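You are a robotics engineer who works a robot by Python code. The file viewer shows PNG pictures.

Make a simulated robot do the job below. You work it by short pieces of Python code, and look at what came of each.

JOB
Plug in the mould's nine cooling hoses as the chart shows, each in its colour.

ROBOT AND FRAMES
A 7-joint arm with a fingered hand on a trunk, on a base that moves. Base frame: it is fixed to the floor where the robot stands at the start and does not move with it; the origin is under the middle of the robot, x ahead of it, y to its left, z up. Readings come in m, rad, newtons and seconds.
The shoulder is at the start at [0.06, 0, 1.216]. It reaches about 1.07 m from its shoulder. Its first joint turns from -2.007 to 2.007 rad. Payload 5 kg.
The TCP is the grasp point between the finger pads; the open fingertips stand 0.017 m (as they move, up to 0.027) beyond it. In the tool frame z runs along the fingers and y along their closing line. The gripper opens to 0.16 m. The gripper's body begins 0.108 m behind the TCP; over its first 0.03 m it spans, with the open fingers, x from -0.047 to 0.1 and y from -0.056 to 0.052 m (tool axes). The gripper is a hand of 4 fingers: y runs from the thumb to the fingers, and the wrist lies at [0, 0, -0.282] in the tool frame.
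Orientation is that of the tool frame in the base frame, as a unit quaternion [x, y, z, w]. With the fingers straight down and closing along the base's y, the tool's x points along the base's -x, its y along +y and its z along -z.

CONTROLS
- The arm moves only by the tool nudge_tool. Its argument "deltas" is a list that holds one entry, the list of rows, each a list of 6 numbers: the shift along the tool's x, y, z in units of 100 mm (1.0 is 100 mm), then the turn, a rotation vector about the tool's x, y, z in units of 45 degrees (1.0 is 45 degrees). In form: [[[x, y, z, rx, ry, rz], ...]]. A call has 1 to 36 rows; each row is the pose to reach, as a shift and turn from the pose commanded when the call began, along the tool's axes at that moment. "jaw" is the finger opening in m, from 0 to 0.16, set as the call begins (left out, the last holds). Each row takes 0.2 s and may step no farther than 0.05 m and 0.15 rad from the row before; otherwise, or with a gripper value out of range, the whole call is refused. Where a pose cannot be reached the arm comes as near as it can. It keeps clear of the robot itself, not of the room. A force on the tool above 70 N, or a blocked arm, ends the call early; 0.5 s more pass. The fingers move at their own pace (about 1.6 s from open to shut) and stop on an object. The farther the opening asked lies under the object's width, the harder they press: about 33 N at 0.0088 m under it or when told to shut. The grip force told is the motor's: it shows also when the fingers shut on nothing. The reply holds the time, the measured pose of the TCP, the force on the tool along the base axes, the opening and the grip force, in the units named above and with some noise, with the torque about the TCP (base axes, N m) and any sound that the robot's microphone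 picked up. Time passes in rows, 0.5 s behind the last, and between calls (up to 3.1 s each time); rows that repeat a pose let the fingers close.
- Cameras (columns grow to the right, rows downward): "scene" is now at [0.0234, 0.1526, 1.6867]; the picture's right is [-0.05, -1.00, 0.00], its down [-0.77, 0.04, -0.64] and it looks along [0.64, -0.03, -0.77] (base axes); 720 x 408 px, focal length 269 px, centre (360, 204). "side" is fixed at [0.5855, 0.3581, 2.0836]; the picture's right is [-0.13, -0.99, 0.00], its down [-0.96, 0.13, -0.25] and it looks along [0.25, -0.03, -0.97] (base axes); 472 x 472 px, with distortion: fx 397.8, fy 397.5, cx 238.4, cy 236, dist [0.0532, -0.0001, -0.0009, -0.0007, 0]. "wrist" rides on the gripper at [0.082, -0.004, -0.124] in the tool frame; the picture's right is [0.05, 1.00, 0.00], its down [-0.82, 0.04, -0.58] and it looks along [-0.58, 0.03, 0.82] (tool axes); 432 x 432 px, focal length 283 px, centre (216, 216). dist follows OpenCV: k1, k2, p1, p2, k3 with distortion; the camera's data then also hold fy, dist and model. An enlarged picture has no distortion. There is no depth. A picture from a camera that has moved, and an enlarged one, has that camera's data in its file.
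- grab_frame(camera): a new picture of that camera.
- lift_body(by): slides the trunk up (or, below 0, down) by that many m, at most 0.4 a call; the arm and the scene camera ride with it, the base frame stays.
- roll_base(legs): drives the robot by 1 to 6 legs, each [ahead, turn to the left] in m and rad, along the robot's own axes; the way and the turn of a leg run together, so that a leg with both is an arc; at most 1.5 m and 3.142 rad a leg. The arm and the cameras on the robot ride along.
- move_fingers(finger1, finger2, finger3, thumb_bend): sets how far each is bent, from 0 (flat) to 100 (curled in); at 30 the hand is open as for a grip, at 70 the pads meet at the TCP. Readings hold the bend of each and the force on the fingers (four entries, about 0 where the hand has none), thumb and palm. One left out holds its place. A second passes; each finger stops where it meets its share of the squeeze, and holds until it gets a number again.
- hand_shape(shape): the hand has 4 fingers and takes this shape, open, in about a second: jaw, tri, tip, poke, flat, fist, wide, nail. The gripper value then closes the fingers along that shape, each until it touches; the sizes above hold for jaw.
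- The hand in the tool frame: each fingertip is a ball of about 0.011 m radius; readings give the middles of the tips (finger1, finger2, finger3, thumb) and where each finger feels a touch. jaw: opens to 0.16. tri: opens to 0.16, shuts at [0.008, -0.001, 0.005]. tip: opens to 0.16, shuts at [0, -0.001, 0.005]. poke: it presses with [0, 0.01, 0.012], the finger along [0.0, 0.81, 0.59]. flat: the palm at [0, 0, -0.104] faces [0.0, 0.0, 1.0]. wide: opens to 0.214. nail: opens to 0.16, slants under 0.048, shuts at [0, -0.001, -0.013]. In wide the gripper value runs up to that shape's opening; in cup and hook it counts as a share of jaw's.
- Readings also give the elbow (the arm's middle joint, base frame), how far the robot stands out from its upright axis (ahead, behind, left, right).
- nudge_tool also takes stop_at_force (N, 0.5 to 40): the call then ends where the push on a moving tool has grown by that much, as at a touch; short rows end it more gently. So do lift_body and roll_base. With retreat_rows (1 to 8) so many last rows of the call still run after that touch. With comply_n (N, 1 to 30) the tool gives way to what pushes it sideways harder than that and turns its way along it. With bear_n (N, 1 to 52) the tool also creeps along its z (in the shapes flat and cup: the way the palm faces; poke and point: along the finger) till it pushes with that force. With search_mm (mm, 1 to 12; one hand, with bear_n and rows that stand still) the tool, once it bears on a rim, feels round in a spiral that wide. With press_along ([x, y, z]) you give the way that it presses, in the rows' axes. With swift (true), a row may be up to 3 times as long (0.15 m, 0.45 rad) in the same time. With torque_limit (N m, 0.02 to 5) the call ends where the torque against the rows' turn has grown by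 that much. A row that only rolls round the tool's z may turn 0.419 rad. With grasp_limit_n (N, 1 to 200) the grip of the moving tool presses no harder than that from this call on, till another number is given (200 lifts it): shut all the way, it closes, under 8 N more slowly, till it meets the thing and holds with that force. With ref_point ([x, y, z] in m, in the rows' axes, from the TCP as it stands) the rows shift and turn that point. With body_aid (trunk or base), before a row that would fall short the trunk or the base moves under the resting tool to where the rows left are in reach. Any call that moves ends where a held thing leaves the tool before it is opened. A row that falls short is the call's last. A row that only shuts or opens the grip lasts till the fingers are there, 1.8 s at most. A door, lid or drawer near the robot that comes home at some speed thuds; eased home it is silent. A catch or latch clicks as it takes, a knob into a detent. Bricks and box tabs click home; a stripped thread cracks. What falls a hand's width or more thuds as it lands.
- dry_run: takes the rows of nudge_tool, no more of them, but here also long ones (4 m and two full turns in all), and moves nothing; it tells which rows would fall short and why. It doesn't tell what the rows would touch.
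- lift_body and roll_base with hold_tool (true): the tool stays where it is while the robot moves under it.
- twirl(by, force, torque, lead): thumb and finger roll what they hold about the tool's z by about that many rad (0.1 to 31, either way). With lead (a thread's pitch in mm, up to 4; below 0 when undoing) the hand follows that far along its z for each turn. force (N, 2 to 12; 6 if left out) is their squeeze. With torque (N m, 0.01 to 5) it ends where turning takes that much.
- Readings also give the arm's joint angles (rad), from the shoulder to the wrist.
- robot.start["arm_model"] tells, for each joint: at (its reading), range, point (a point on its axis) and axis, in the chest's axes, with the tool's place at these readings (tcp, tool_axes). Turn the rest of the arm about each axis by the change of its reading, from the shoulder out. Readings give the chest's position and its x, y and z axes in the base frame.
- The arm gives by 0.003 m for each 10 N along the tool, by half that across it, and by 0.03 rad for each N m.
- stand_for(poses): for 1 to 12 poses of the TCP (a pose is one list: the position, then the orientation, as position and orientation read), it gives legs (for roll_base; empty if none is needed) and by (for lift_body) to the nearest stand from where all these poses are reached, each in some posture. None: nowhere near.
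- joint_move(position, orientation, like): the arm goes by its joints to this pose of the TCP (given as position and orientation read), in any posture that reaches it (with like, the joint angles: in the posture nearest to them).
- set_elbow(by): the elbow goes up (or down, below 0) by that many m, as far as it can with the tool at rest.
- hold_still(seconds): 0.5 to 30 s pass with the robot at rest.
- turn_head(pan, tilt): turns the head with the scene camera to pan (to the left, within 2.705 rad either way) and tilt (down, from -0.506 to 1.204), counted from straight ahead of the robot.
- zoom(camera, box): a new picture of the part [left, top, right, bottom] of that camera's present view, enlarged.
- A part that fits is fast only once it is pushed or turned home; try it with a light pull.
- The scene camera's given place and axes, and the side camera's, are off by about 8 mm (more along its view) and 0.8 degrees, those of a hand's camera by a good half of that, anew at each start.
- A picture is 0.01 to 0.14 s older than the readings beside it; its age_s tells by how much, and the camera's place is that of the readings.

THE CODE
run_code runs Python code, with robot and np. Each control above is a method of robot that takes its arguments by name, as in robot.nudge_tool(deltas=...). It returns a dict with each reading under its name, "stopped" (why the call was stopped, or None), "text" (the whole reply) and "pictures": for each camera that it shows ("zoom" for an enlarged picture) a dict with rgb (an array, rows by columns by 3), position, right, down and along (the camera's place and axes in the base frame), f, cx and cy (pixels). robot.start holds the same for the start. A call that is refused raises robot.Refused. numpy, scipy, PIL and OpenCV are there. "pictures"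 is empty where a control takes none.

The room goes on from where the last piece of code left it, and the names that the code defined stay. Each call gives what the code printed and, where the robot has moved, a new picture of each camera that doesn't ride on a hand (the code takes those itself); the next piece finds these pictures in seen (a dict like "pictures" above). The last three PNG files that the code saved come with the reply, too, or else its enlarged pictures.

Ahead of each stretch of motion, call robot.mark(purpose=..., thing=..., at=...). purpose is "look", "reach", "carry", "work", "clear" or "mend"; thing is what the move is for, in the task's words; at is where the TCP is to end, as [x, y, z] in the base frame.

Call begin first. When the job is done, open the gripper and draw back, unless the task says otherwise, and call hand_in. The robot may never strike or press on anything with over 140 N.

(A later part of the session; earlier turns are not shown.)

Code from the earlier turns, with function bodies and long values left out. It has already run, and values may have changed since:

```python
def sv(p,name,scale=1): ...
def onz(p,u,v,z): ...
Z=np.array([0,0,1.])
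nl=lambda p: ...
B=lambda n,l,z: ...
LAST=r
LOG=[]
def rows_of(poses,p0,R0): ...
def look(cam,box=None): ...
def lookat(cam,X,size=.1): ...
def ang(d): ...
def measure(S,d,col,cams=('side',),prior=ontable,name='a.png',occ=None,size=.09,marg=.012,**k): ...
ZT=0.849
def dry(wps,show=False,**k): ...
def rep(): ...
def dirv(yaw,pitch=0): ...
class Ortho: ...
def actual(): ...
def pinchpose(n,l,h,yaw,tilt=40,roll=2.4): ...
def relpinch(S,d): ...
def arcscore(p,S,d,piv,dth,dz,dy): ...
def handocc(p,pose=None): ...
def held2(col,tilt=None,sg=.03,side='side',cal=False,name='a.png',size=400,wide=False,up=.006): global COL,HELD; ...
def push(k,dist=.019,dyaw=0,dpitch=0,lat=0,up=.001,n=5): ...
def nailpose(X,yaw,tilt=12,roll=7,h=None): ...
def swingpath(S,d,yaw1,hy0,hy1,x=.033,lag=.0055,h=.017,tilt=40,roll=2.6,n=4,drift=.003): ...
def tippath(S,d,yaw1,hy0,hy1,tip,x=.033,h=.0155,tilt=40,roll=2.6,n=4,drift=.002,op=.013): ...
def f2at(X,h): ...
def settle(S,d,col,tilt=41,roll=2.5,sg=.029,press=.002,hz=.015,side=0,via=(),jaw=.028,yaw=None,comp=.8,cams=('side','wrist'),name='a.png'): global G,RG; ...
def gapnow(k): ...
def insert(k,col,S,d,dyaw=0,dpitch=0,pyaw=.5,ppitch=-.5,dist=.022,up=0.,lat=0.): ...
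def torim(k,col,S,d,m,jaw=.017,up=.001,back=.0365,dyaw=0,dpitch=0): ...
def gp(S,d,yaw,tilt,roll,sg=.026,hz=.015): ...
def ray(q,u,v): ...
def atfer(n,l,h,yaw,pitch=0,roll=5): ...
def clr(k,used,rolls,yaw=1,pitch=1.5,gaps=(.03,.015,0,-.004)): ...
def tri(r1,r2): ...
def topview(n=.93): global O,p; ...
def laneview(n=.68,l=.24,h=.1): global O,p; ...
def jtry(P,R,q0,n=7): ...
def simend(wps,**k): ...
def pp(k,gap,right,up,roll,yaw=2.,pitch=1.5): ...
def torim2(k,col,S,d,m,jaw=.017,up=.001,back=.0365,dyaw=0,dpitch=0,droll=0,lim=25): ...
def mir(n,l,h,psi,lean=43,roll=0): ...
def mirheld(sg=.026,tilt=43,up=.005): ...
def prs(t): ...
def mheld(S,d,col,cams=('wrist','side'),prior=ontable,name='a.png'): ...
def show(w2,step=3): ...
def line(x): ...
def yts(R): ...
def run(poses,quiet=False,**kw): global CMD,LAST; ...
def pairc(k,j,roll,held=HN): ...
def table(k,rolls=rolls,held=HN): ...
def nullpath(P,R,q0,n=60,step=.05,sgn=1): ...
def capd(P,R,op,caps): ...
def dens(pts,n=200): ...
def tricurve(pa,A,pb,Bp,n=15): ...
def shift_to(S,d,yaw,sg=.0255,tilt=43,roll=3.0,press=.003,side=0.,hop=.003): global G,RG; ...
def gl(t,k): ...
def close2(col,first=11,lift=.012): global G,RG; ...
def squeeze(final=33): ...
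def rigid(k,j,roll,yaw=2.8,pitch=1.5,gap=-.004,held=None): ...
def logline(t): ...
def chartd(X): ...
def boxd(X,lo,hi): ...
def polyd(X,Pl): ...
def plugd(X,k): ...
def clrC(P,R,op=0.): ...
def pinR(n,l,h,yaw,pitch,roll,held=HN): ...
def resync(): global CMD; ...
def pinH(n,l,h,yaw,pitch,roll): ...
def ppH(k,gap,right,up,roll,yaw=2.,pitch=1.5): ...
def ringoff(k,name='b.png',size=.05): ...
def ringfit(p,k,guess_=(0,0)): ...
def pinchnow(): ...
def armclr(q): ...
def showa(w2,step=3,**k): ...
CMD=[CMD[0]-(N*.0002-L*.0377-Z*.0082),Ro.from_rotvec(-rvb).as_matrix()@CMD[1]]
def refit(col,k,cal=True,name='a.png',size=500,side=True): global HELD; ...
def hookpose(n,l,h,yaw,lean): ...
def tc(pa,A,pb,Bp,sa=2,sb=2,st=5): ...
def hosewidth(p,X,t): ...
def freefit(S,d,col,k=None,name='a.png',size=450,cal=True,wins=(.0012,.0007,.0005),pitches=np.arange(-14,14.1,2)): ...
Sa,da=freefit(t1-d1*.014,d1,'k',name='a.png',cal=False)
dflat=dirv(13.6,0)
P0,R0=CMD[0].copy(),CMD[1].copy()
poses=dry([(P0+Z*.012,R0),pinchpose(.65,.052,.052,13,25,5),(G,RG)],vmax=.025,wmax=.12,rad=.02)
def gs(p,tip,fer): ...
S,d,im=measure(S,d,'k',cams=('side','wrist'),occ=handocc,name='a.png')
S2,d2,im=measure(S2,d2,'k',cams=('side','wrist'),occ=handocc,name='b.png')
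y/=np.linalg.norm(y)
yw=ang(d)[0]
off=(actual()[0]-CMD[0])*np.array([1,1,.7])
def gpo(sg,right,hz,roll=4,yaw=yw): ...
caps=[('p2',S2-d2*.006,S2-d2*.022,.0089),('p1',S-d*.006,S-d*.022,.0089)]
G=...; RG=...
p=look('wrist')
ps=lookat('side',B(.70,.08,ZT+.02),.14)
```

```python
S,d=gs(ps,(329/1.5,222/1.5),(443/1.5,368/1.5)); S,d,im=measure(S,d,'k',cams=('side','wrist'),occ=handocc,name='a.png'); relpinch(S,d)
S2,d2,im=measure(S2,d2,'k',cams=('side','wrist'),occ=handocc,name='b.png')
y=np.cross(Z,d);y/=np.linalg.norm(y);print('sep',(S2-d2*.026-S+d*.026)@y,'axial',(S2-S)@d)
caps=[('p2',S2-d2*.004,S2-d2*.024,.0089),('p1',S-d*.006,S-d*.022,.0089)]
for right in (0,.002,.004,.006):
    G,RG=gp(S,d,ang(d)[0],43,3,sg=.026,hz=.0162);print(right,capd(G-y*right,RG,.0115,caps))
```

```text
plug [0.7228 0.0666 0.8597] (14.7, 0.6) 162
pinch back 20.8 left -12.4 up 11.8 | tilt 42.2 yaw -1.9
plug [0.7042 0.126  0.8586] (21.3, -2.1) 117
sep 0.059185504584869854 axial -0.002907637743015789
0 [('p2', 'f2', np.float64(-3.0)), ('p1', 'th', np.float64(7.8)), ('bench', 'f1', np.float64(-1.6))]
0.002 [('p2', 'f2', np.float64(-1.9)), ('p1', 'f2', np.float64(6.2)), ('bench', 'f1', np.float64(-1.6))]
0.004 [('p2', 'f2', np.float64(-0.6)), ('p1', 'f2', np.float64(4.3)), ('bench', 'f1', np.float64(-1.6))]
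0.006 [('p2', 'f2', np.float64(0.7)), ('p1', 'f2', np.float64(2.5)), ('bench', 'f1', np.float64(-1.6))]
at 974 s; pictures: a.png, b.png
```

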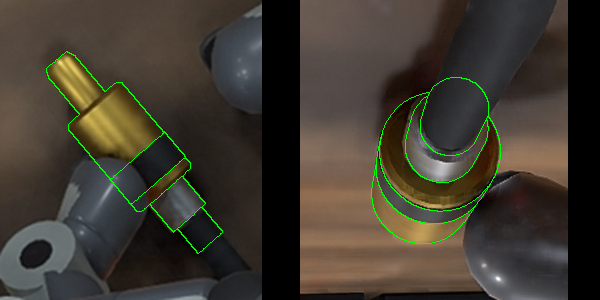

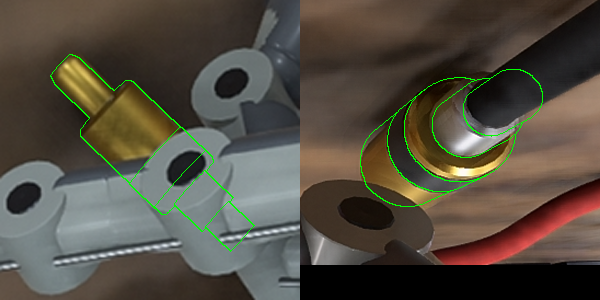

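```python
r=shift_to(S,d,ang(d)[0]+1,sg=.026,press=.0036,side=-.0055)
S,d,im=measure(S,d,'k',cams=('side','wrist'),occ=handocc,name='a.png'); relpinch(S,d)
p=look('wrist'); sv(p,'b.png',2)
```

```text
t 975.0 nl [0.7085 0.0587 0.8558] err [0.4202 0.0854 3.4794] F [ 2.8 -1.7 12.4] T [0.02 0.16 0.03] gap 0.0291 grip 0.1 q [ 0.25  1.29 -0.18  2.06 -0.4  -1.22 -1.1 ]  
 pinch z 0.8641 ff [2.8, 0.0, 0.0, 0.0, 10.2, 0.0] touch [[0.0356, 0.125, -0.0096], None, None, [0.0068, -0.0274, -0.0028]] tips [[29.8, 125.9, -16.6], [0.2, 25.2, -11.9], [-29.5, 125.6, -14.4], [-0.1, -27.7, -14.4]]
plug [0.7229 0.0667 0.8589] (14.3, 0.7) 178
pinch back 24.4 left -6.6 up 5.8 | tilt 42.3 yaw -3.2
at 975 s; pictures: scene, side, a.png, b.png
```

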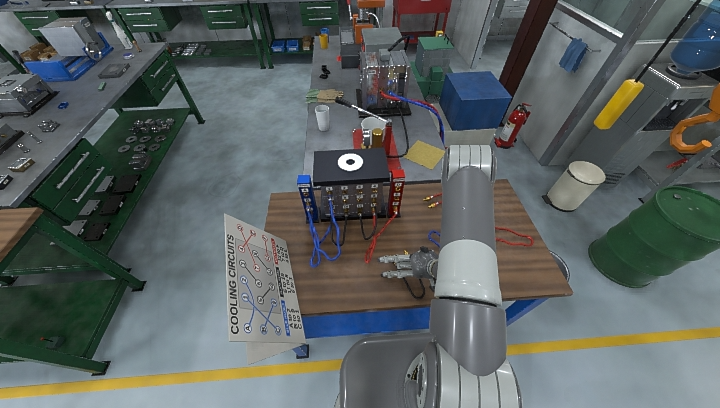

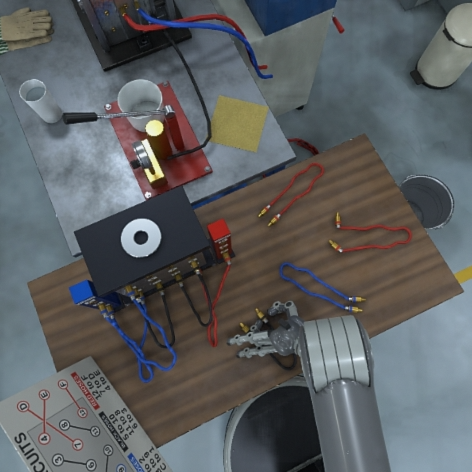

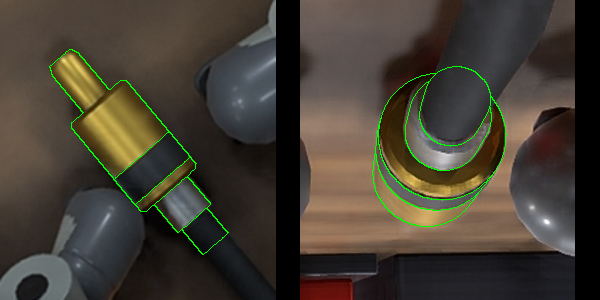

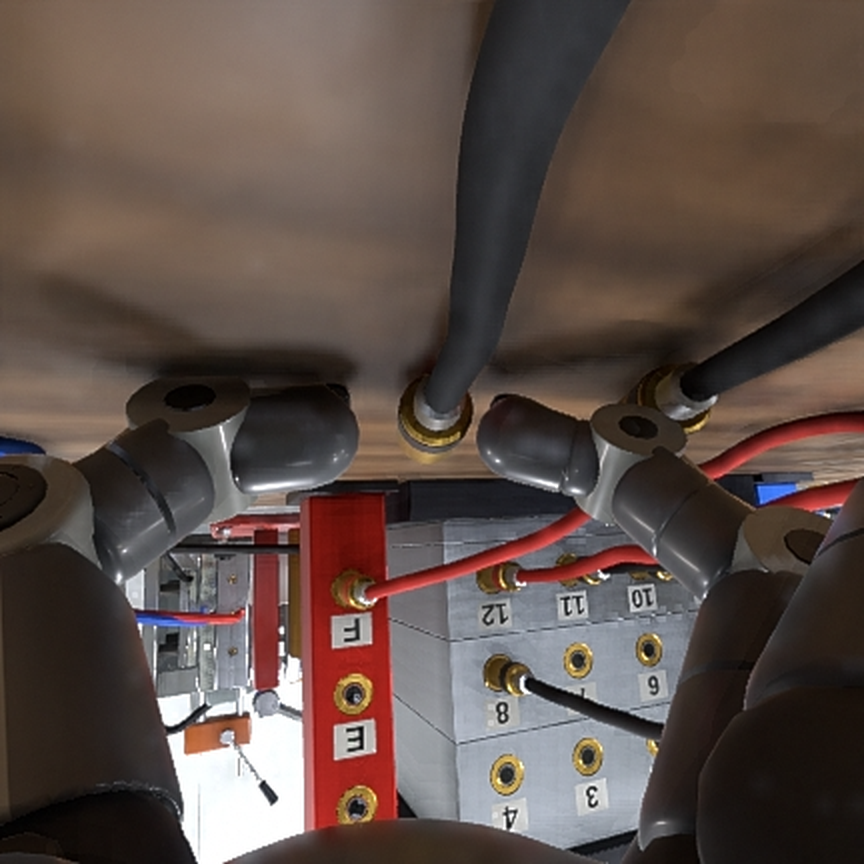

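```python
ok=close2('k'); print(ok)
if ok:
    print(squeeze())
    S,d,im=held2('k',tilt=43,sg=.025,wide=True,name='a.png')
p=look('wrist'); sv(p,'b.png',2)
```

```text
pinch z 0.8633 ff [5.1, 7.0, 0.1, 0.1, 13.2, 0.0] touch [[0.0364, 0.1239, -0.0089], [0.0021, 0.0059, -0.0104], None, [0.0043, -0.0165, -0.0073]] tips [[29.7, 125.5, -15.3], [0.2, 14.5, -13.7], [-29.4, 113.1, -5.6], [-0.5, -20.8, -15.1]]
gap 0.0122 g 10.8
 pinch z 0.8722 ff [1.8, 6.6, 0.1, 0.0, 6.4, 0.1] touch [[0.035, 0.1142, 0.0004], [0.0018, 0.0067, -0.0051], None, [0.001, -0.0107, -0.0044]] tips [[30.1, 114.9, -6.3], [0.2, 12.8, -10.4], [-30.1, 97.2, 3.6], [-0.5, -20.2, -14.3]]
gap 0.0079 g 8.2 None
False
at 978 s; pictures: scene, side, b.png
```

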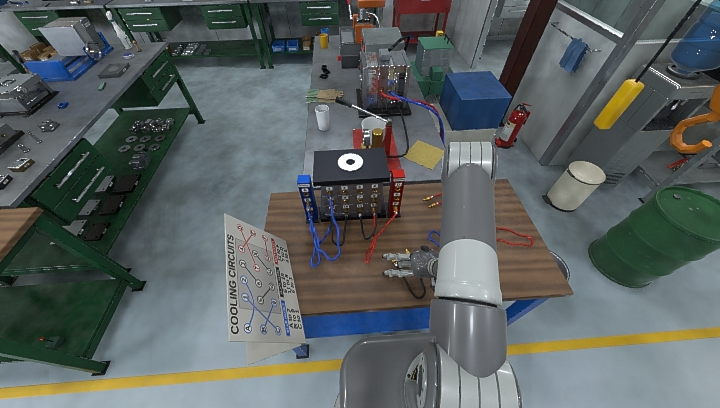

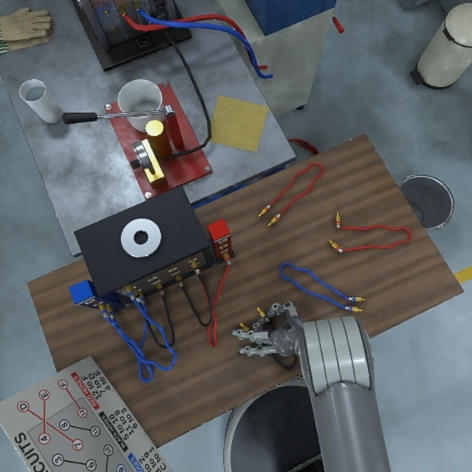

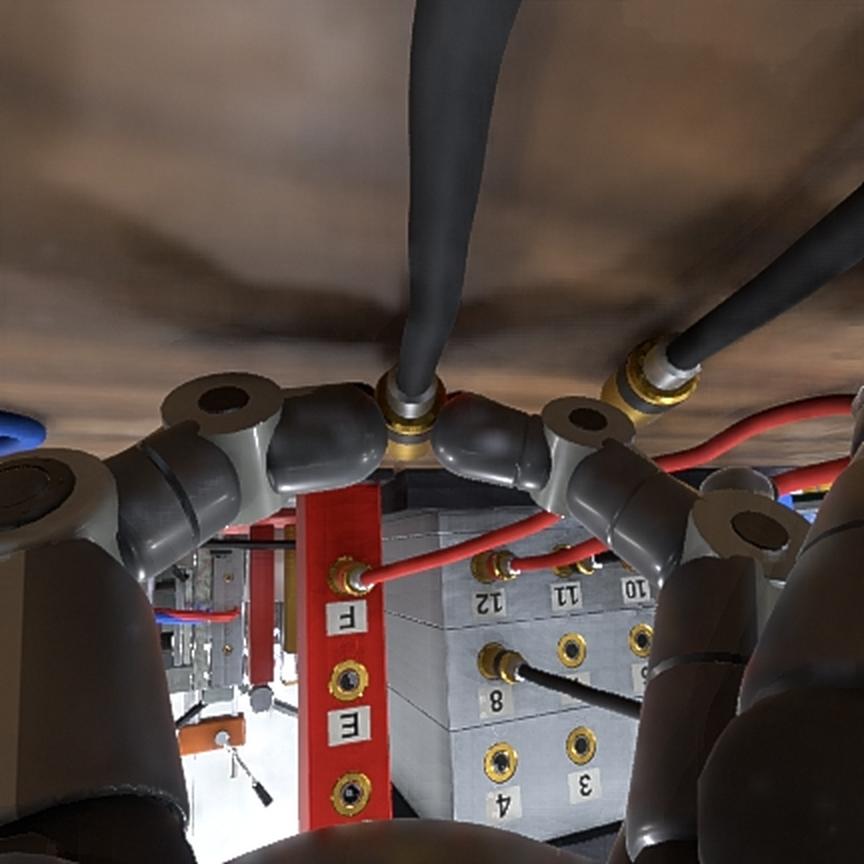

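```python
S,d,im=held2('k',tilt=43,sg=.025,wide=True,up=.009,name='a.png',size=500)
print(nl(S)-[0,0,ZT]); print(LAST['text'][-900:])
for t in LOG[-400:]:
    pass
```

```text
plug [0.723  0.0614 0.8662] (14.6, 6.0) (34.1, 6.5, 0.8, -0.5, 'alt', 23.8) (38.2, 0.2, -0.1, 0.2) | back 23.4 up 8.0, y -1.6, tilt 36.6 yaw -2.8
[0.723  0.0614 0.0172]
538, 0.2749, 0.8641]
orientation: [-0.271, 0.889, 0.155, 0.334]
force: [-1.3, 0.8, 1.5]
wrist_torque: [0.13, 0.17, 0.0]
finger_gap: 0.0079
grasp_force: 8.2
shape: nail
bend: [10.0, 73.0, 25.0, 57.0]
finger forces: [1.8, 6.6, 0.1, 0.0, 6.4, 0.1]
fingertips: [[0.0301, 0.1149, -0.0063], [0.0002, 0.0128, -0.0104], [-0.0301, 0.0972, 0.0036], [-0.0005, -0.0202, -0.0143]]
touch: [[0.035, 0.1142, 0.0004], [0.0018, 0.0067, -0.0051], -, [0.001, -0.0107, -0.0044]]
joint angles: [0.241, 1.267, -0.19, 2.089, -0.41, -1.211, -1.105]
elbow: [0.5522, 0.2159, 1.456]
joints allow a turn about the tool's z of: [5.585, -3.142]
trunk travel left (down, up): [-0.986, 0.004]
robot x, y, heading: [0.1153, 0.1832, 0.3]
stands out: [0.567, 0.302, 0.345, 0.345]
chest position: [0.1153, 0.1836, 1.3766]
chest axes: [[0.9553, 0.2958, 0.0], [-0.2958, 0.9553, -0.0001], [0.0, 0.0001, 1.0]]
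head pan, tilt: [-0.051, 0.876]
at 978 s; pictures: a.png
```

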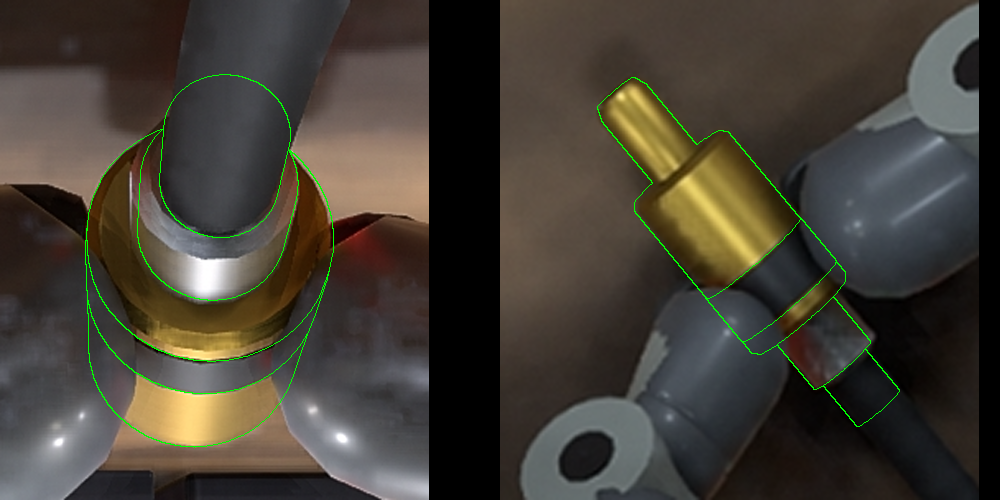

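```python
import re
def fld(t,k):
    m=re.search(r'(?m)^'+k+r': (.*)$',t); return m.group(1) if m else None
prev=None;out=[]
for i,t in enumerate(LOG):
    ff=fld(t,'finger forces')
    if not ff: continue
    ff=eval(ff);tp=eval(fld(t,'fingertips'));gap=tp[1][1]-tp[3][1]
    if ff[1]>4 and ff[4]>4 and .030<gap<.040:
        if prev is None or i-prev>1: out.append([])
        out[-1].append((i,round(gap*1e3,1),ff[1],fld(t,'touch')));prev=i
for o in out[-14:]:
    for x in o[:4]+o[-1:]: print(x)
    print(len(o),'--')
```

```text
(262, 32.8, 13.5, '[-, [-0.0066, 0.0097, -0.0019], [-0.0242, 0.1207, 0.0012], [-0.0063, -0.0098, -0.0014]]')
(263, 31.3, 16.2, '[-, [-0.0061, 0.008, -0.0014], -, [-0.0061, -0.0094, -0.001]]')
(264, 32.9, 30.2, '[-, [-0.0048, 0.0092, -0.0047], -, [-0.0061, -0.0085, -0.0023]]')
(265, 32.4, 19.6, '[-, [-0.0046, 0.009, -0.0039], -, [-0.0061, -0.0091, -0.0025]]')
(265, 32.4, 19.6, '[-, [-0.0046, 0.009, -0.0039], -, [-0.0061, -0.0091, -0.0025]]')
4 --
(285, 33.8, 12.0, '[[0.0336, 0.0951, 0.0122], [-0.0042, 0.0054, -0.0029], -, [-0.0071, -0.012, -0.0031]]')
(286, 32.3, 12.0, '[[0.032, 0.0977, 0.0106], [-0.0031, 0.0059, -0.0029], -, [-0.0074, -0.0123, -0.0035]]')
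(286, 32.3, 12.0, '[[0.032, 0.0977, 0.0106], [-0.0031, 0.0059, -0.0029], -, [-0.0074, -0.0123, -0.0035]]')
2 --
(289, 32.5, 8.4, '[[0.0371, 0.1057, 0.0048], [0.0035, 0.006, -0.0026], -, [-0.0025, -0.0086, -0.0015]]')
(289, 32.5, 8.4, '[[0.0371, 0.1057, 0.0048], [0.0035, 0.006, -0.0026], -, [-0.0025, -0.0086, -0.0015]]')
1 --
(293, 33.7, 8.7, '[[0.0327, 0.1103, 0.0046], [0.0012, 0.0068, -0.0099], -, [0.0003, -0.0134, -0.0098]]')
(294, 31.6, 10.9, '[-, [0.001, 0.006, -0.004], -, [-0.0047, -0.0113, -0.0028]]')
(294, 31.6, 10.9, '[-, [0.001, 0.006, -0.004], -, [-0.0047, -0.0113, -0.0028]]')
2 --
(297, 35.2, 8.8, '[[0.0359, 0.1173, -0.0045], [0.0029, 0.0094, -0.0103], -, [-0.0061, -0.0092, -0.0017]]')
(298, 35.2, 8.1, '[[0.0371, 0.1062, 0.0058], [0.0045, 0.0081, -0.0065], -, [-0.0042, -0.0091, -0.0028]]')
(299, 33.3, 25.5, '[[0.0359, 0.1018, 0.0084], [0.0028, 0.0087, -0.0038], -, [-0.0024, -0.0095, -0.0012]]')
(300, 33.3, 25.4, '[-, [0.0034, 0.0091, -0.0028], -, [-0.0022, -0.0088, -0.001]]')
(301, 31.8, 24.4, '[-, [-0.0042, 0.0102, -0.001], -, [-0.0065, -0.0073, -0.0001]]')
5 --
(319, 33.9, 8.7, '[[0.0363, 0.1147, -0.0009], [-0.0011, 0.0065, -0.0073], -, [0.0013, -0.0114, -0.0107]]')
(320, 33.1, 28.2, '[[0.0353, 0.1099, 0.0014], [-0.001, 0.0067, -0.0044], -, [-0.0015, -0.0112, -0.0055]]')
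(321, 33.0, 29.2, '[-, [-0.0008, 0.0075, -0.004], -, [-0.0008, -0.0099, -0.0057]]')
(322, 33.0, 28.5, '[-, [-0.0012, 0.007, -0.004], -, [-0.0014, -0.0098, -0.0048]]')
(325, 34.3, 33.9, '[-, [-0.0005, 0.0072, -0.0037], [-0.0368, 0.1264, -0.0104], [-0.0017, -0.0106, -0.0032]]')
7 --
(331, 32.7, 9.1, '[[0.0362, 0.1156, -0.0026], [0.0029, 0.0055, -0.0014], -, [0.0057, -0.0119, -0.0021]]')
(332, 33.2, 10.1, '[[0.0357, 0.1049, 0.0082], [0.0042, 0.0066, -0.0016], -, [0.0056, -0.0114, -0.0021]]')
(332, 33.2, 10.1, '[[0.0357, 0.1049, 0.0082], [0.0042, 0.0066, -0.0016], -, [0.0056, -0.0114, -0.0021]]')
2 --
(336, 33.3, 8.8, '[[0.0352, 0.1185, -0.0051], [0.0005, 0.0062, -0.0078], -, [0.0026, -0.0134, -0.0065]]')
(337, 31.5, 9.4, '[[0.0371, 0.11, 0.0017], [0.0002, 0.0059, -0.0049], -, [0.0008, -0.0106, -0.0038]]')
(338, 32.3, 15.8, '[[0.0374, 0.0927, 0.0125], [0.0004, 0.0057, -0.0032], -, [0.0019, -0.0112, -0.0029]]')
(339, 32.3, 21.4, '[-, [-0.0002, 0.0064, -0.002], -, [0.0, -0.0113, -0.0019]]')
(341, 32.3, 22.4, '[-, [0.0032, 0.0059, -0.0006], -, [0.0024, -0.0105, -0.0017]]')
6 --
(345, 34.5, 5.2, '[-, [0.0012, 0.0056, -0.0108], -, [0.0052, -0.0174, -0.0082]]')
(346, 34.2, 4.9, '[-, [0.0004, 0.006, -0.0099], -, [0.0012, -0.01, -0.0121]]')
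(347, 34.2, 12.7, '[-, [-0.0004, 0.006, -0.0066], -, [0.0011, -0.0112, -0.0094]]')
(348, 34.2, 12.7, '[-, [0.0006, 0.0056, -0.0071], -, [0.0013, -0.011, -0.0092]]')
(352, 30.9, 9.3, '[-, [0.0029, 0.0081, -0.0017], -, [0.003, -0.0099, -0.0014]]')
8 --
(357, 33.2, 12.7, '[-, [0.0006, 0.0063, -0.0072], -, [-0.0001, -0.0114, -0.0086]]')
(358, 33.1, 25.6, '[[0.0357, 0.1009, 0.0098], [-0.0014, 0.007, -0.0041], -, [-0.0009, -0.0108, -0.0064]]')
(359, 33.1, 27.0, '[-, [-0.001, 0.0068, -0.0044], -, [-0.0009, -0.0103, -0.0046]]')
(360, 32.5, 25.4, '[-, [-0.0003, 0.0056, -0.0019], -, [-0.0006, -0.0109, -0.0027]]')
(362, 30.9, 26.1, '[-, [0.001, 0.0061, -0.0021], -, [0.0008, -0.0108, -0.0029]]')
6 --
(365, 34.6, 8.4, '[[0.0361, 0.1227, -0.0077], [-0.0003, 0.0056, -0.0091], -, [0.0025, -0.0145, -0.0081]]')
(366, 33.4, 6.8, '[[0.0358, 0.111, 0.001], [0.0011, 0.006, -0.0093], -, [0.0017, -0.0113, -0.0111]]')
(367, 32.2, 26.7, '[[0.0355, 0.1074, 0.0041], [-0.0012, 0.0073, -0.0044], -, [-0.0024, -0.0114, -0.0052]]')
(368, 32.2, 27.6, '[-, [-0.001, 0.0066, -0.0047], -, [-0.002, -0.0112, -0.0042]]')
(373, 32.2, 32.7, '[-, [-0.0021, 0.007, -0.003], -, [-0.0029, -0.0114, -0.0043]]')
9 --
(375, 33.0, 12.3, '[-, [-0.004, 0.0062, -0.0004], -, [-0.0039, -0.0114, -0.0017]]')
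(376, 33.0, 20.0, '[-, [-0.0047, 0.0054, -0.0006], -, [-0.0033, -0.0105, -0.0014]]')
(377, 33.4, 24.9, '[-, [-0.0003, 0.0069, -0.0047], -, [-0.0029, -0.0116, -0.0025]]')
(377, 33.4, 24.9, '[-, [-0.0003, 0.0069, -0.0047], -, [-0.0029, -0.0116, -0.0025]]')
3 --
(415, 33.6, 8.8, '[[0.0355, 0.1218, -0.007], [-0.0003, 0.0061, -0.0075], -, [0.0032, -0.0129, -0.0093]]')
(416, 33.5, 9.9, '[[0.0355, 0.1099, 0.0001], [0.0001, 0.0061, -0.007], -, [0.0012, -0.0116, -0.0095]]')
(417, 33.6, 28.9, '[[0.0362, 0.1068, 0.0039], [-0.0012, 0.0073, -0.0036], -, [-0.0004, -0.0102, -0.005]]')
(418, 32.5, 29.6, '[-, [-0.0003, 0.0088, -0.0042], -, [-0.0006, -0.0099, -0.0054]]')
(418, 32.5, 29.6, '[-, [-0.0003, 0.0088, -0.0042], -, [-0.0006, -0.0099, -0.0054]]')
4 --
(460, 35.3, 7.0, '[[0.0364, 0.1239, -0.0089], [0.0021, 0.0059, -0.0104], -, [0.0043, -0.0165, -0.0073]]')
(461, 33.0, 6.6, '[[0.035, 0.1142, 0.0004], [0.0018, 0.0067, -0.0051], -, [0.001, -0.0107, -0.0044]]')
(461, 33.0, 6.6, '[[0.035, 0.1142, 0.0004], [0.0018, 0.0067, -0.0051], -, [0.001, -0.0107, -0.0044]]')
2 --
at 978 s; pictures: none, as the robot has not moved
```

```python
robot.mark(purpose='mend',thing='black hose 6-3, first plug',at=G.tolist())
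P0,R0=CMD[0].copy(),CMD[1].copy()
r=run([(P0-Z*.003,R0),(P0-Z*.0055,R0)],quiet=True)
r=run([tuple(CMD)]*3,jaw=.026); rep()
S[2]=ZT+.0089; d=dirv(ang(d)[0],0)
S,d,im=measure(S,d,'k',cams=('side','wrist'),occ=handocc,name='a.png'); relpinch(S,d)
```

```text
t 981.7 nl [0.7057 0.0601 0.8636] err [0. 0. 0.] F [-0.5 -1.2 -0.7] T [-0.03  0.02  0.  ] gap 0.0258 grip 0.0 q [ 0.26  1.27 -0.19  2.07 -0.49 -1.19 -1.04] STOP out of reach, approached as far as the arm can: row 1 (row 1: the arm can't take that pose from this posture; short by 0.0 m and 0.052 rad) 
 pinch z 0.8714 ff [0.0, 0.1, 0.1, 0.1, 0.1, 0.1] touch None tips [[30.1, 124.1, -13.7], [-0.2, 24.3, -10.3], [-30.2, 125.4, -14.8], [0.1, -25.7, -13.1]]
plug [0.7225 0.0621 0.8593] (14.5, 0.5) 186
pinch back 25.4 left -0.7 up 12.9 | tilt 41.4 yaw -3.5
at 982 s; pictures: scene, side, a.png
```

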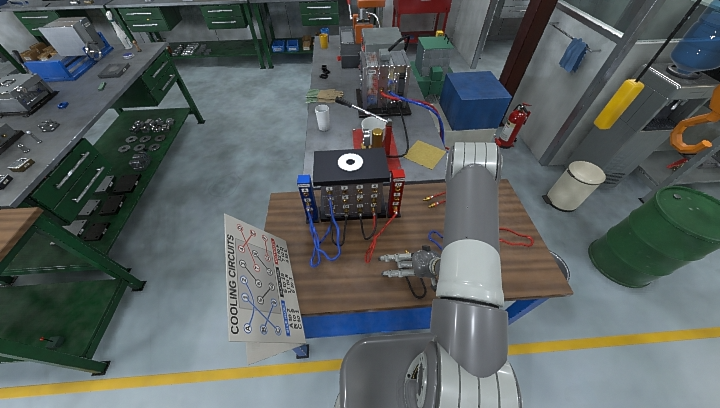

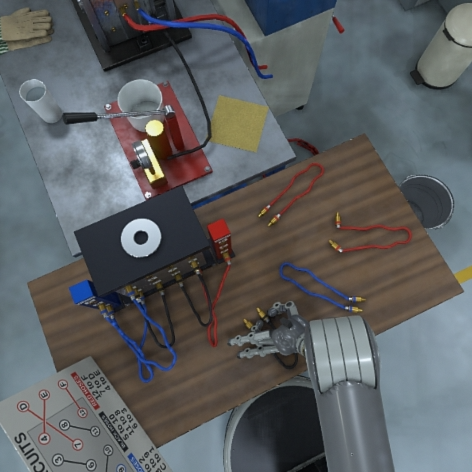

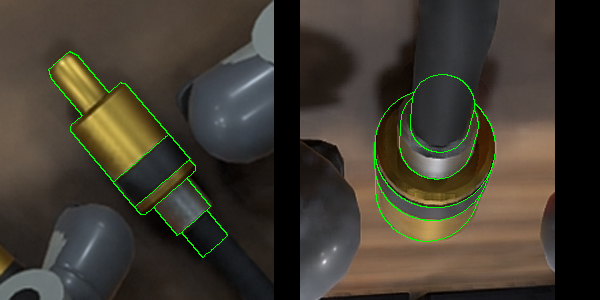

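```python
print(LOG[-2][:700]); print(LOG[-1][:500]); print(yts(CMD[1]))
for tilt,roll,yaw in [(43,3,15),(42,3,15),(41,3,15),(43,3,12),(43,3,18)]:
    G,RG=gp(S,d,yaw,tilt,roll,sg=.026,hz=.013)
    print(tilt,roll,yaw,robot.dry_run(deltas=[rows_of([(G,RG)],*CMD)])['text'].split('\nfingertips')[0][:300])
```

```text
time: 978.4
position: [0.6538, 0.2747, 0.8604]
orientation: [-0.267, 0.89, 0.167, 0.329]
force: [1.0, -0.5, 9.0]
wrist_torque: [0.81, 0.9, -0.02]
finger_gap: 0.0069
grasp_force: 11.1
shape: nail
bend: [13.0, 73.0, 27.0, 58.0]
finger forces: [10.4, 9.0, 0.0, 0.1, 9.1, 0.0]
fingertips: [[0.03, 0.112, -0.0055], [0.0002, 0.0128, -0.0104], [-0.0304, 0.0948, 0.0034], [0.0003, -0.0183, -0.0133]]
touch: [[0.0357, 0.11, 0.0011], [0.0012, 0.0062, -0.0029], -, [0.0009, -0.0112, -0.002]]
joint angles: [0.251, 1.274, -0.188, 2.072, -0.443, -1.203, -1.075]
elbow: [0.554, 0.2122, 1.4521]
joints allow a turn about the tool's z of: [5.585, -3.142]
trunk travel left (down, up): [-0.986, 0.004]
robot x, y, hea
time: 981.7
position: [0.6526, 0.2752, 0.8636]
orientation: [-0.261, 0.892, 0.179, 0.323]
force: [-0.1, -1.3, -0.7]
mean force: [-0.01, 0.13, 0.79]
wrist_torque: [-0.04, 0.01, 0.0]
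finger_gap: 0.0258
grasp_force: 0.0
shape: nail
bend: [2.0, 69.0, 1.0, 54.0]
finger forces: [0.0, 0.1, 0.1, 0.1, 0.1, 0.1]
fingertips: [[0.0301, 0.1241, -0.0137], [-0.0002, 0.0243, -0.0103], [-0.0302, 0.1254, -0.0148], [0.0001, -0.0257, -0.0131]]
joint angles: [0.264, 1.267, -0.188, 2.068, -0.492, -1.194, -1.038]
elbo
(np.float64(15.8), np.float64(42.3), np.float64(6.2))
43 3 15 every row is in reach
42 3 15 every row is in reach
41 3 15 every row is in reach
43 3 12 every row is in reach
43 3 18 every row is in reach
at 982 s; pictures: scene, side
```

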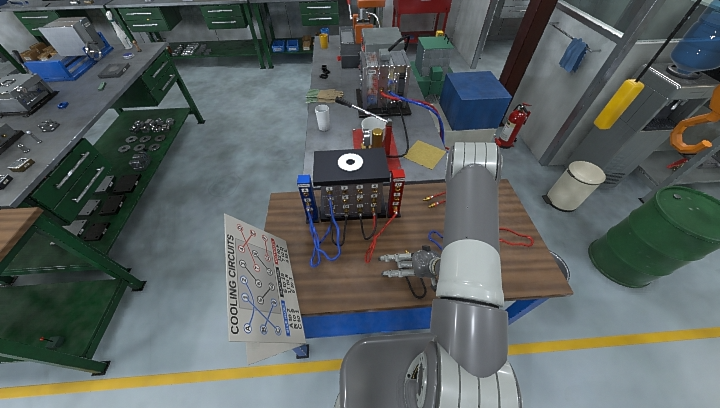

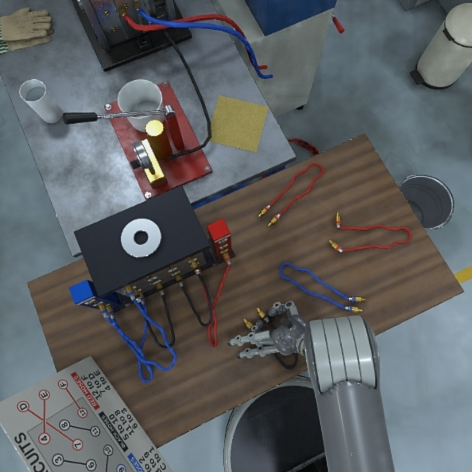

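```python
r=shift_to(S,d,ang(d)[0]-.5,sg=.0258,press=.0036,side=0,roll=2.8)
S,d,im=measure(S,d,'k',cams=('side','wrist'),occ=handocc,name='a.png'); relpinch(S,d); print(yts(actual()[1]))
```

```text
t 983.2 nl [0.7081 0.0571 0.8552] err [ 2.6054 -3.2738  2.8896] F [ 2.9 -3.  28.7] T [0.38 0.43 0.23] gap 0.0281 grip 0.1 q [ 0.25  1.29 -0.18  2.07 -0.38 -1.22 -1.11]  
 pinch z 0.8647 ff [3.5, 9.7, 0.0, 0.0, 15.5, 0.0] touch [[0.0366, 0.1249, -0.0098], [0.0076, 0.0475, -0.0111], None, [0.0071, -0.026, -0.0044]] tips [[30.1, 126.1, -16.9], [-0.5, 24.4, -11.7], [-30.2, 125.4, -14.8], [-0.4, -25.3, -15.0]]
plug [0.7235 0.0613 0.8596] (15.0, -1.0) 223
pinch back 24.5 left -2.5 up 4.7 | tilt 44.1 yaw -1.8
(np.float64(14.5), np.float64(43.1), np.float64(3.3))
at 983 s; pictures: scene, side, a.png
```

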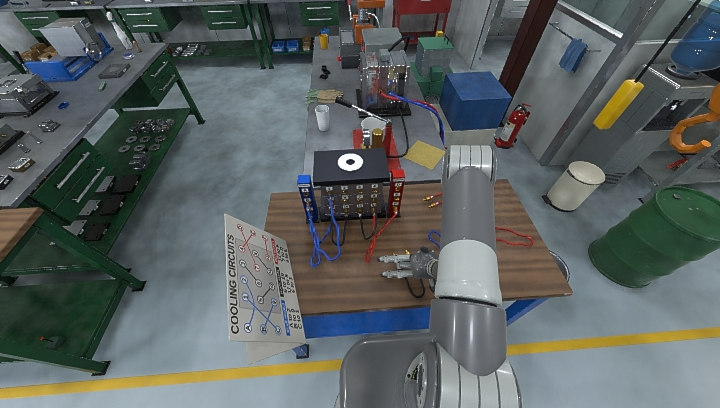

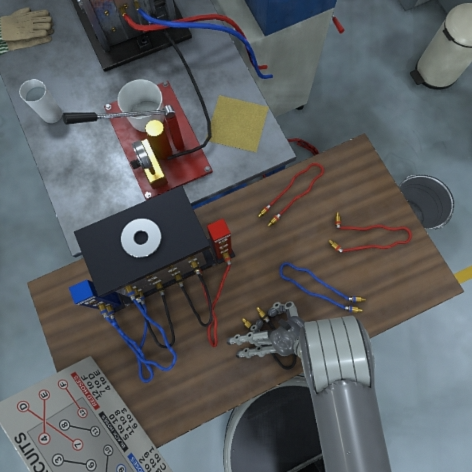

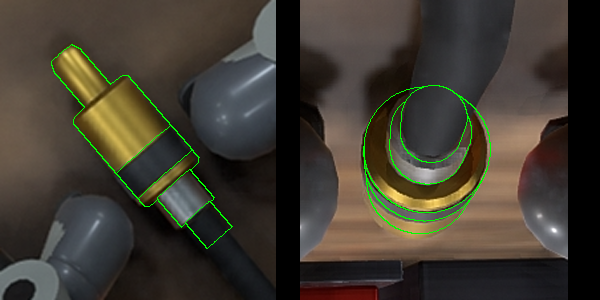

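```python
p=look('wrist'); sv(p,'b.png',2)
S2,d2,im=measure(S2,d2,'k',cams=('side','wrist'),occ=handocc,name='a.png')
y=np.cross(Z,d);y/=np.linalg.norm(y);print('sep',(S2-d2*.026-S+d*.026)@y,'axial',(S2-S)@d)
print(LOG[-2][700:])
```

```text
plug [0.7135 0.1139 0.8586] (20.6, -0.7) 109
sep 0.05086504976629293 axial 0.003961146201647201
ol's z of: [6.109, -3.142]
trunk travel left (down, up): [-0.986, 0.004]
robot x, y, heading: [0.1154, 0.1832, 0.3]
stands out: [0.568, 0.302, 0.345, 0.345]
chest position: [0.1145, 0.1826, 1.3766]
chest axes: [[0.9553, 0.2957, -0.0001], [-0.2957, 0.9553, 0.0], [0.0001, 0.0, 1.0]]
head pan, tilt: [-0.051, 0.876]
at 983 s; pictures: b.png, a.png
```

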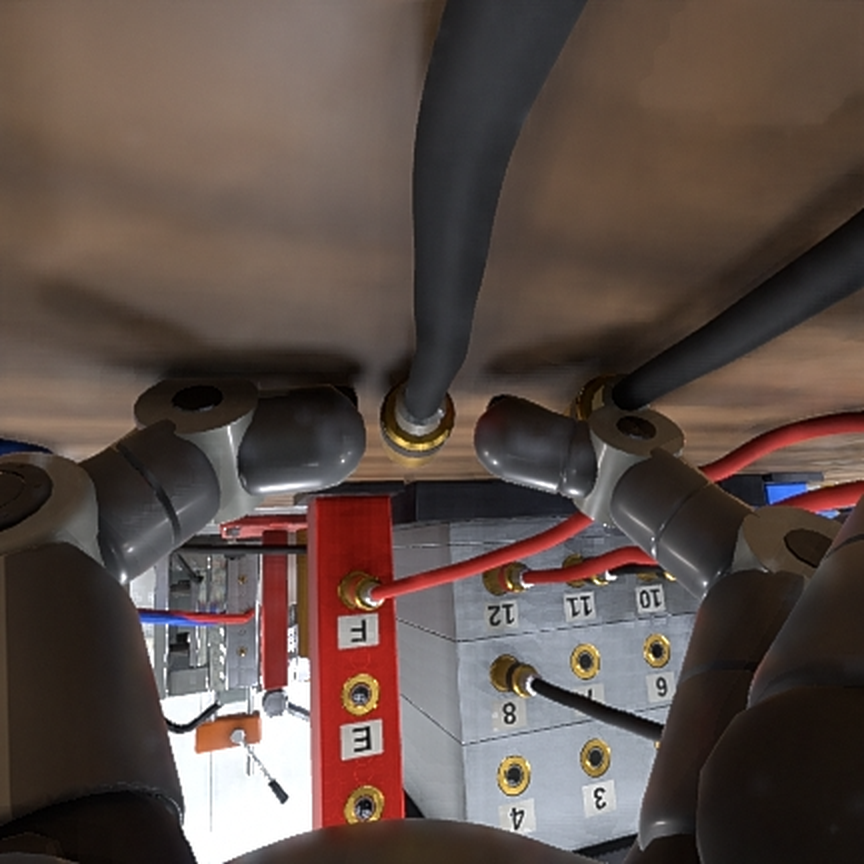

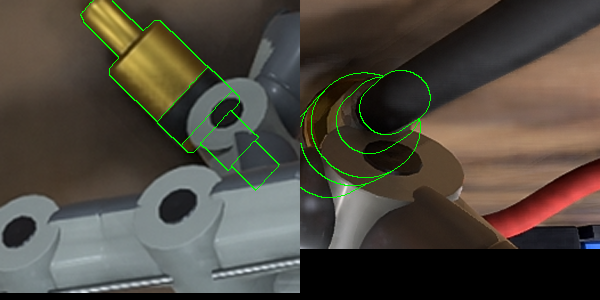

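```python
r=run([(CMD[0]+Z*.002,CMD[1])],quiet=True); rep()
ok=close2('k',lift=.014); print(ok)
p=look('wrist'); sv(p,'b.png',2)
S,d,im=held2('k',tilt=43,sg=.025,wide=True,name='a.png',size=500)
```

```text
pinch z 0.8659 ff [3.5, 6.6, 0.0, 0.0, 14.7, 0.0] touch [[0.0357, 0.1252, -0.0103], [-0.0005, 0.0473, -0.0095], None, [0.0074, -0.0267, -0.0028]] tips [[30.3, 124.5, -16.1], [0.5, 22.7, -11.4], [-30.2, 125.4, -14.8], [0.7, -26.0, -14.3]]
 pinch z 0.8642 ff [6.3, 8.1, 0.1, 0.0, 22.1, 0.0] touch [[0.0359, 0.1248, -0.0103], [0.0011, 0.0052, -0.0101], None, [0.0035, -0.0195, -0.0061]] tips [[30.3, 126.0, -16.0], [0.7, 13.7, -13.1], [-29.8, 112.4, -5.1], [-0.3, -21.7, -15.6]]
gap 0.0123 g 10.6
 pinch z 0.8724 ff [2.0, 6.7, 0.0, 0.1, 7.0, 0.1] touch [[0.0359, 0.1152, -0.0019], [0.0, 0.0043, -0.0097], None, [0.0014, -0.0104, -0.0107]] tips [[29.7, 116.4, -7.6], [-0.7, 13.4, -11.9], [-29.9, 94.9, 4.3], [-0.6, -21.1, -13.6]]
gap 0.0106 g 9.8 None
True
plug [0.7243 0.0618 0.8689] (14.2, 3.9) (33.6, 4.0, 1.4, -2.0, 'alt', 22.9) (37.0, 0.0, 0.0, -0.0) | back 26.0 up 5.5, y -2.5, tilt 39.0 yaw -1.8
at 986 s; pictures: scene, side, b.png, a.png
```

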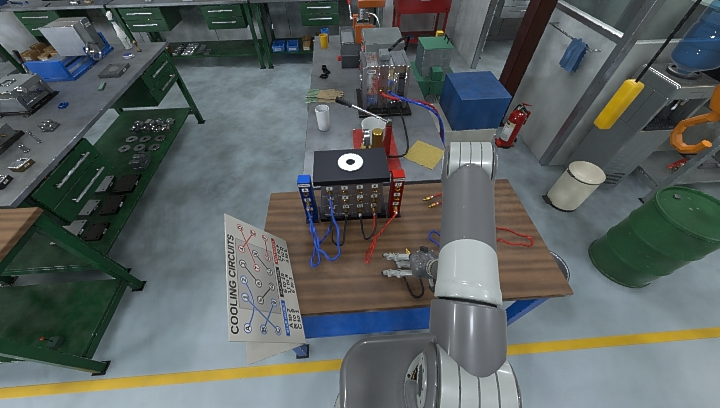

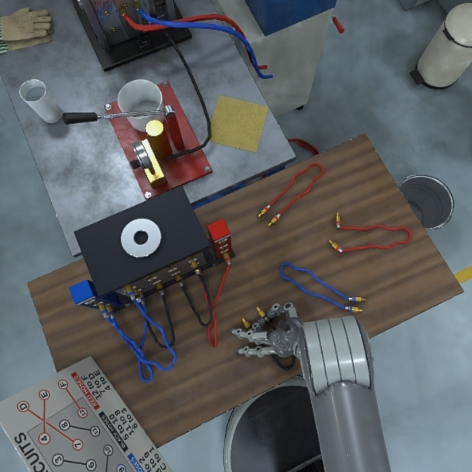

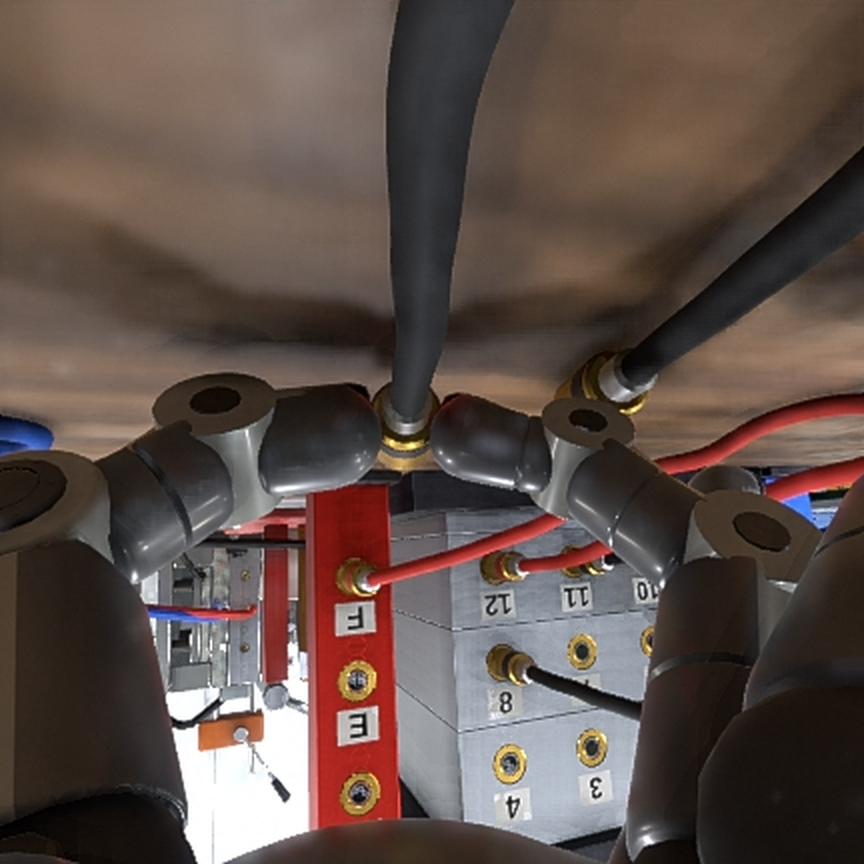

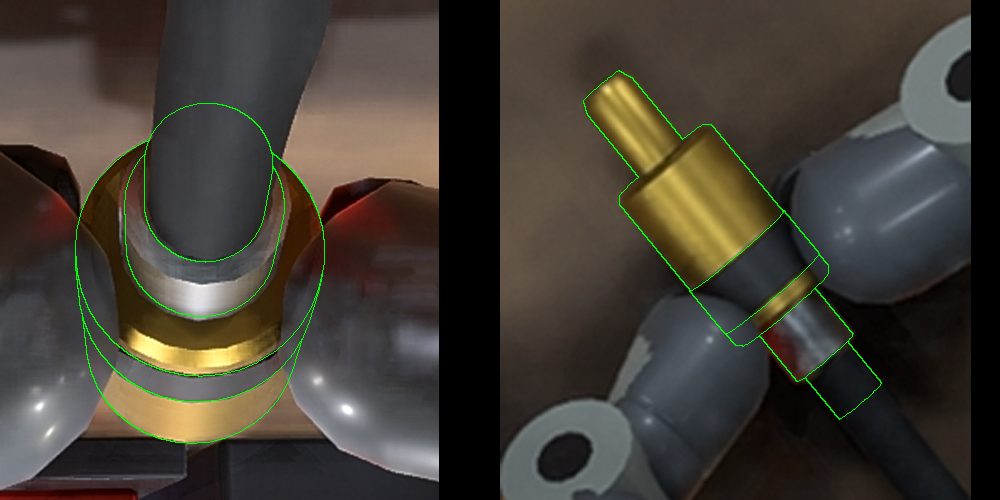

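```python
print(squeeze())
S,d,im=held2('k',tilt=41,sg=.025,wide=True,name='a.png',size=500)
print(nl(actual()[0])-nl(CMD[0]),yts(actual()[1]),yts(CMD[1]))
table('3')
p=lookat('scene',B(.75,.26,ZT+.06),.3); sv(p,'b.png',1.3)
p=lookat('side',B(.76,.27,ZT+.06),.3); sv(p,'c.png',1.6)
```

```text
pinch z 0.8731 ff [4.3, 27.6, 0.1, 0.0, 27.9, 0.0] touch [[0.0361, 0.1111, 0.0012], [-0.0016, 0.006, -0.0048], None, [-0.0018, -0.0125, -0.0049]] tips [[29.3, 110.3, -5.1], [0.5, 13.5, -10.9], [-30.4, 96.0, 2.9], [-0.6, -21.1, -13.6]]
gap 0.0069 g 33.0 None
 pinch z 0.8725 ff [0.0, 27.8, 0.0, 0.0, 27.9, 0.0] touch [None, [-0.0023, 0.0064, -0.0052], None, [-0.003, -0.0113, -0.0048]] tips [[30.3, 127.0, -16.6], [0.5, 13.5, -10.9], [-29.9, 124.9, -15.2], [-0.6, -21.1, -13.6]]
True
plug [0.7253 0.0618 0.8687] (14.6, 4.4) (34.0, 2.5, 0.9, -1.5, 'alt', 23.9) (37.3, 0.0, 0.0, -0.2) | back 25.6 up 5.1, y -2.4, tilt 38.7 yaw -1.3
[ 0.0017 -0.0003 -0.0054] (np.float64(14.1), np.float64(43.1), np.float64(2.7)) (np.float64(14.0), np.float64(43.0), np.float64(2.8))
port 3        -20    -15    -10     -5      0      5     10     15     20     25     30     40     50     60     70     80
   fixed                                       -2f3t  -9f3t -10f3t -10f3t  -8f3t   0f3t                                   
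     D                                                                                                               wr:12
     1 *     R-11   R-11   R-10    R-2  f1:11  f1:24  f1:10                                                               
     2        R-7    R-5    R-2     R0                                                                                    
     4                                    R-1    R-4    R-8   R-10   R-14   R-14   R-14    R-6  ri:13  ri:13  ri:15  ca:13
     5 *    f1:10                                                                                                         
     8 *                                                                                                        R-5    R-6
at 988 s; pictures: scene, side, a.png, b.png, c.png
```

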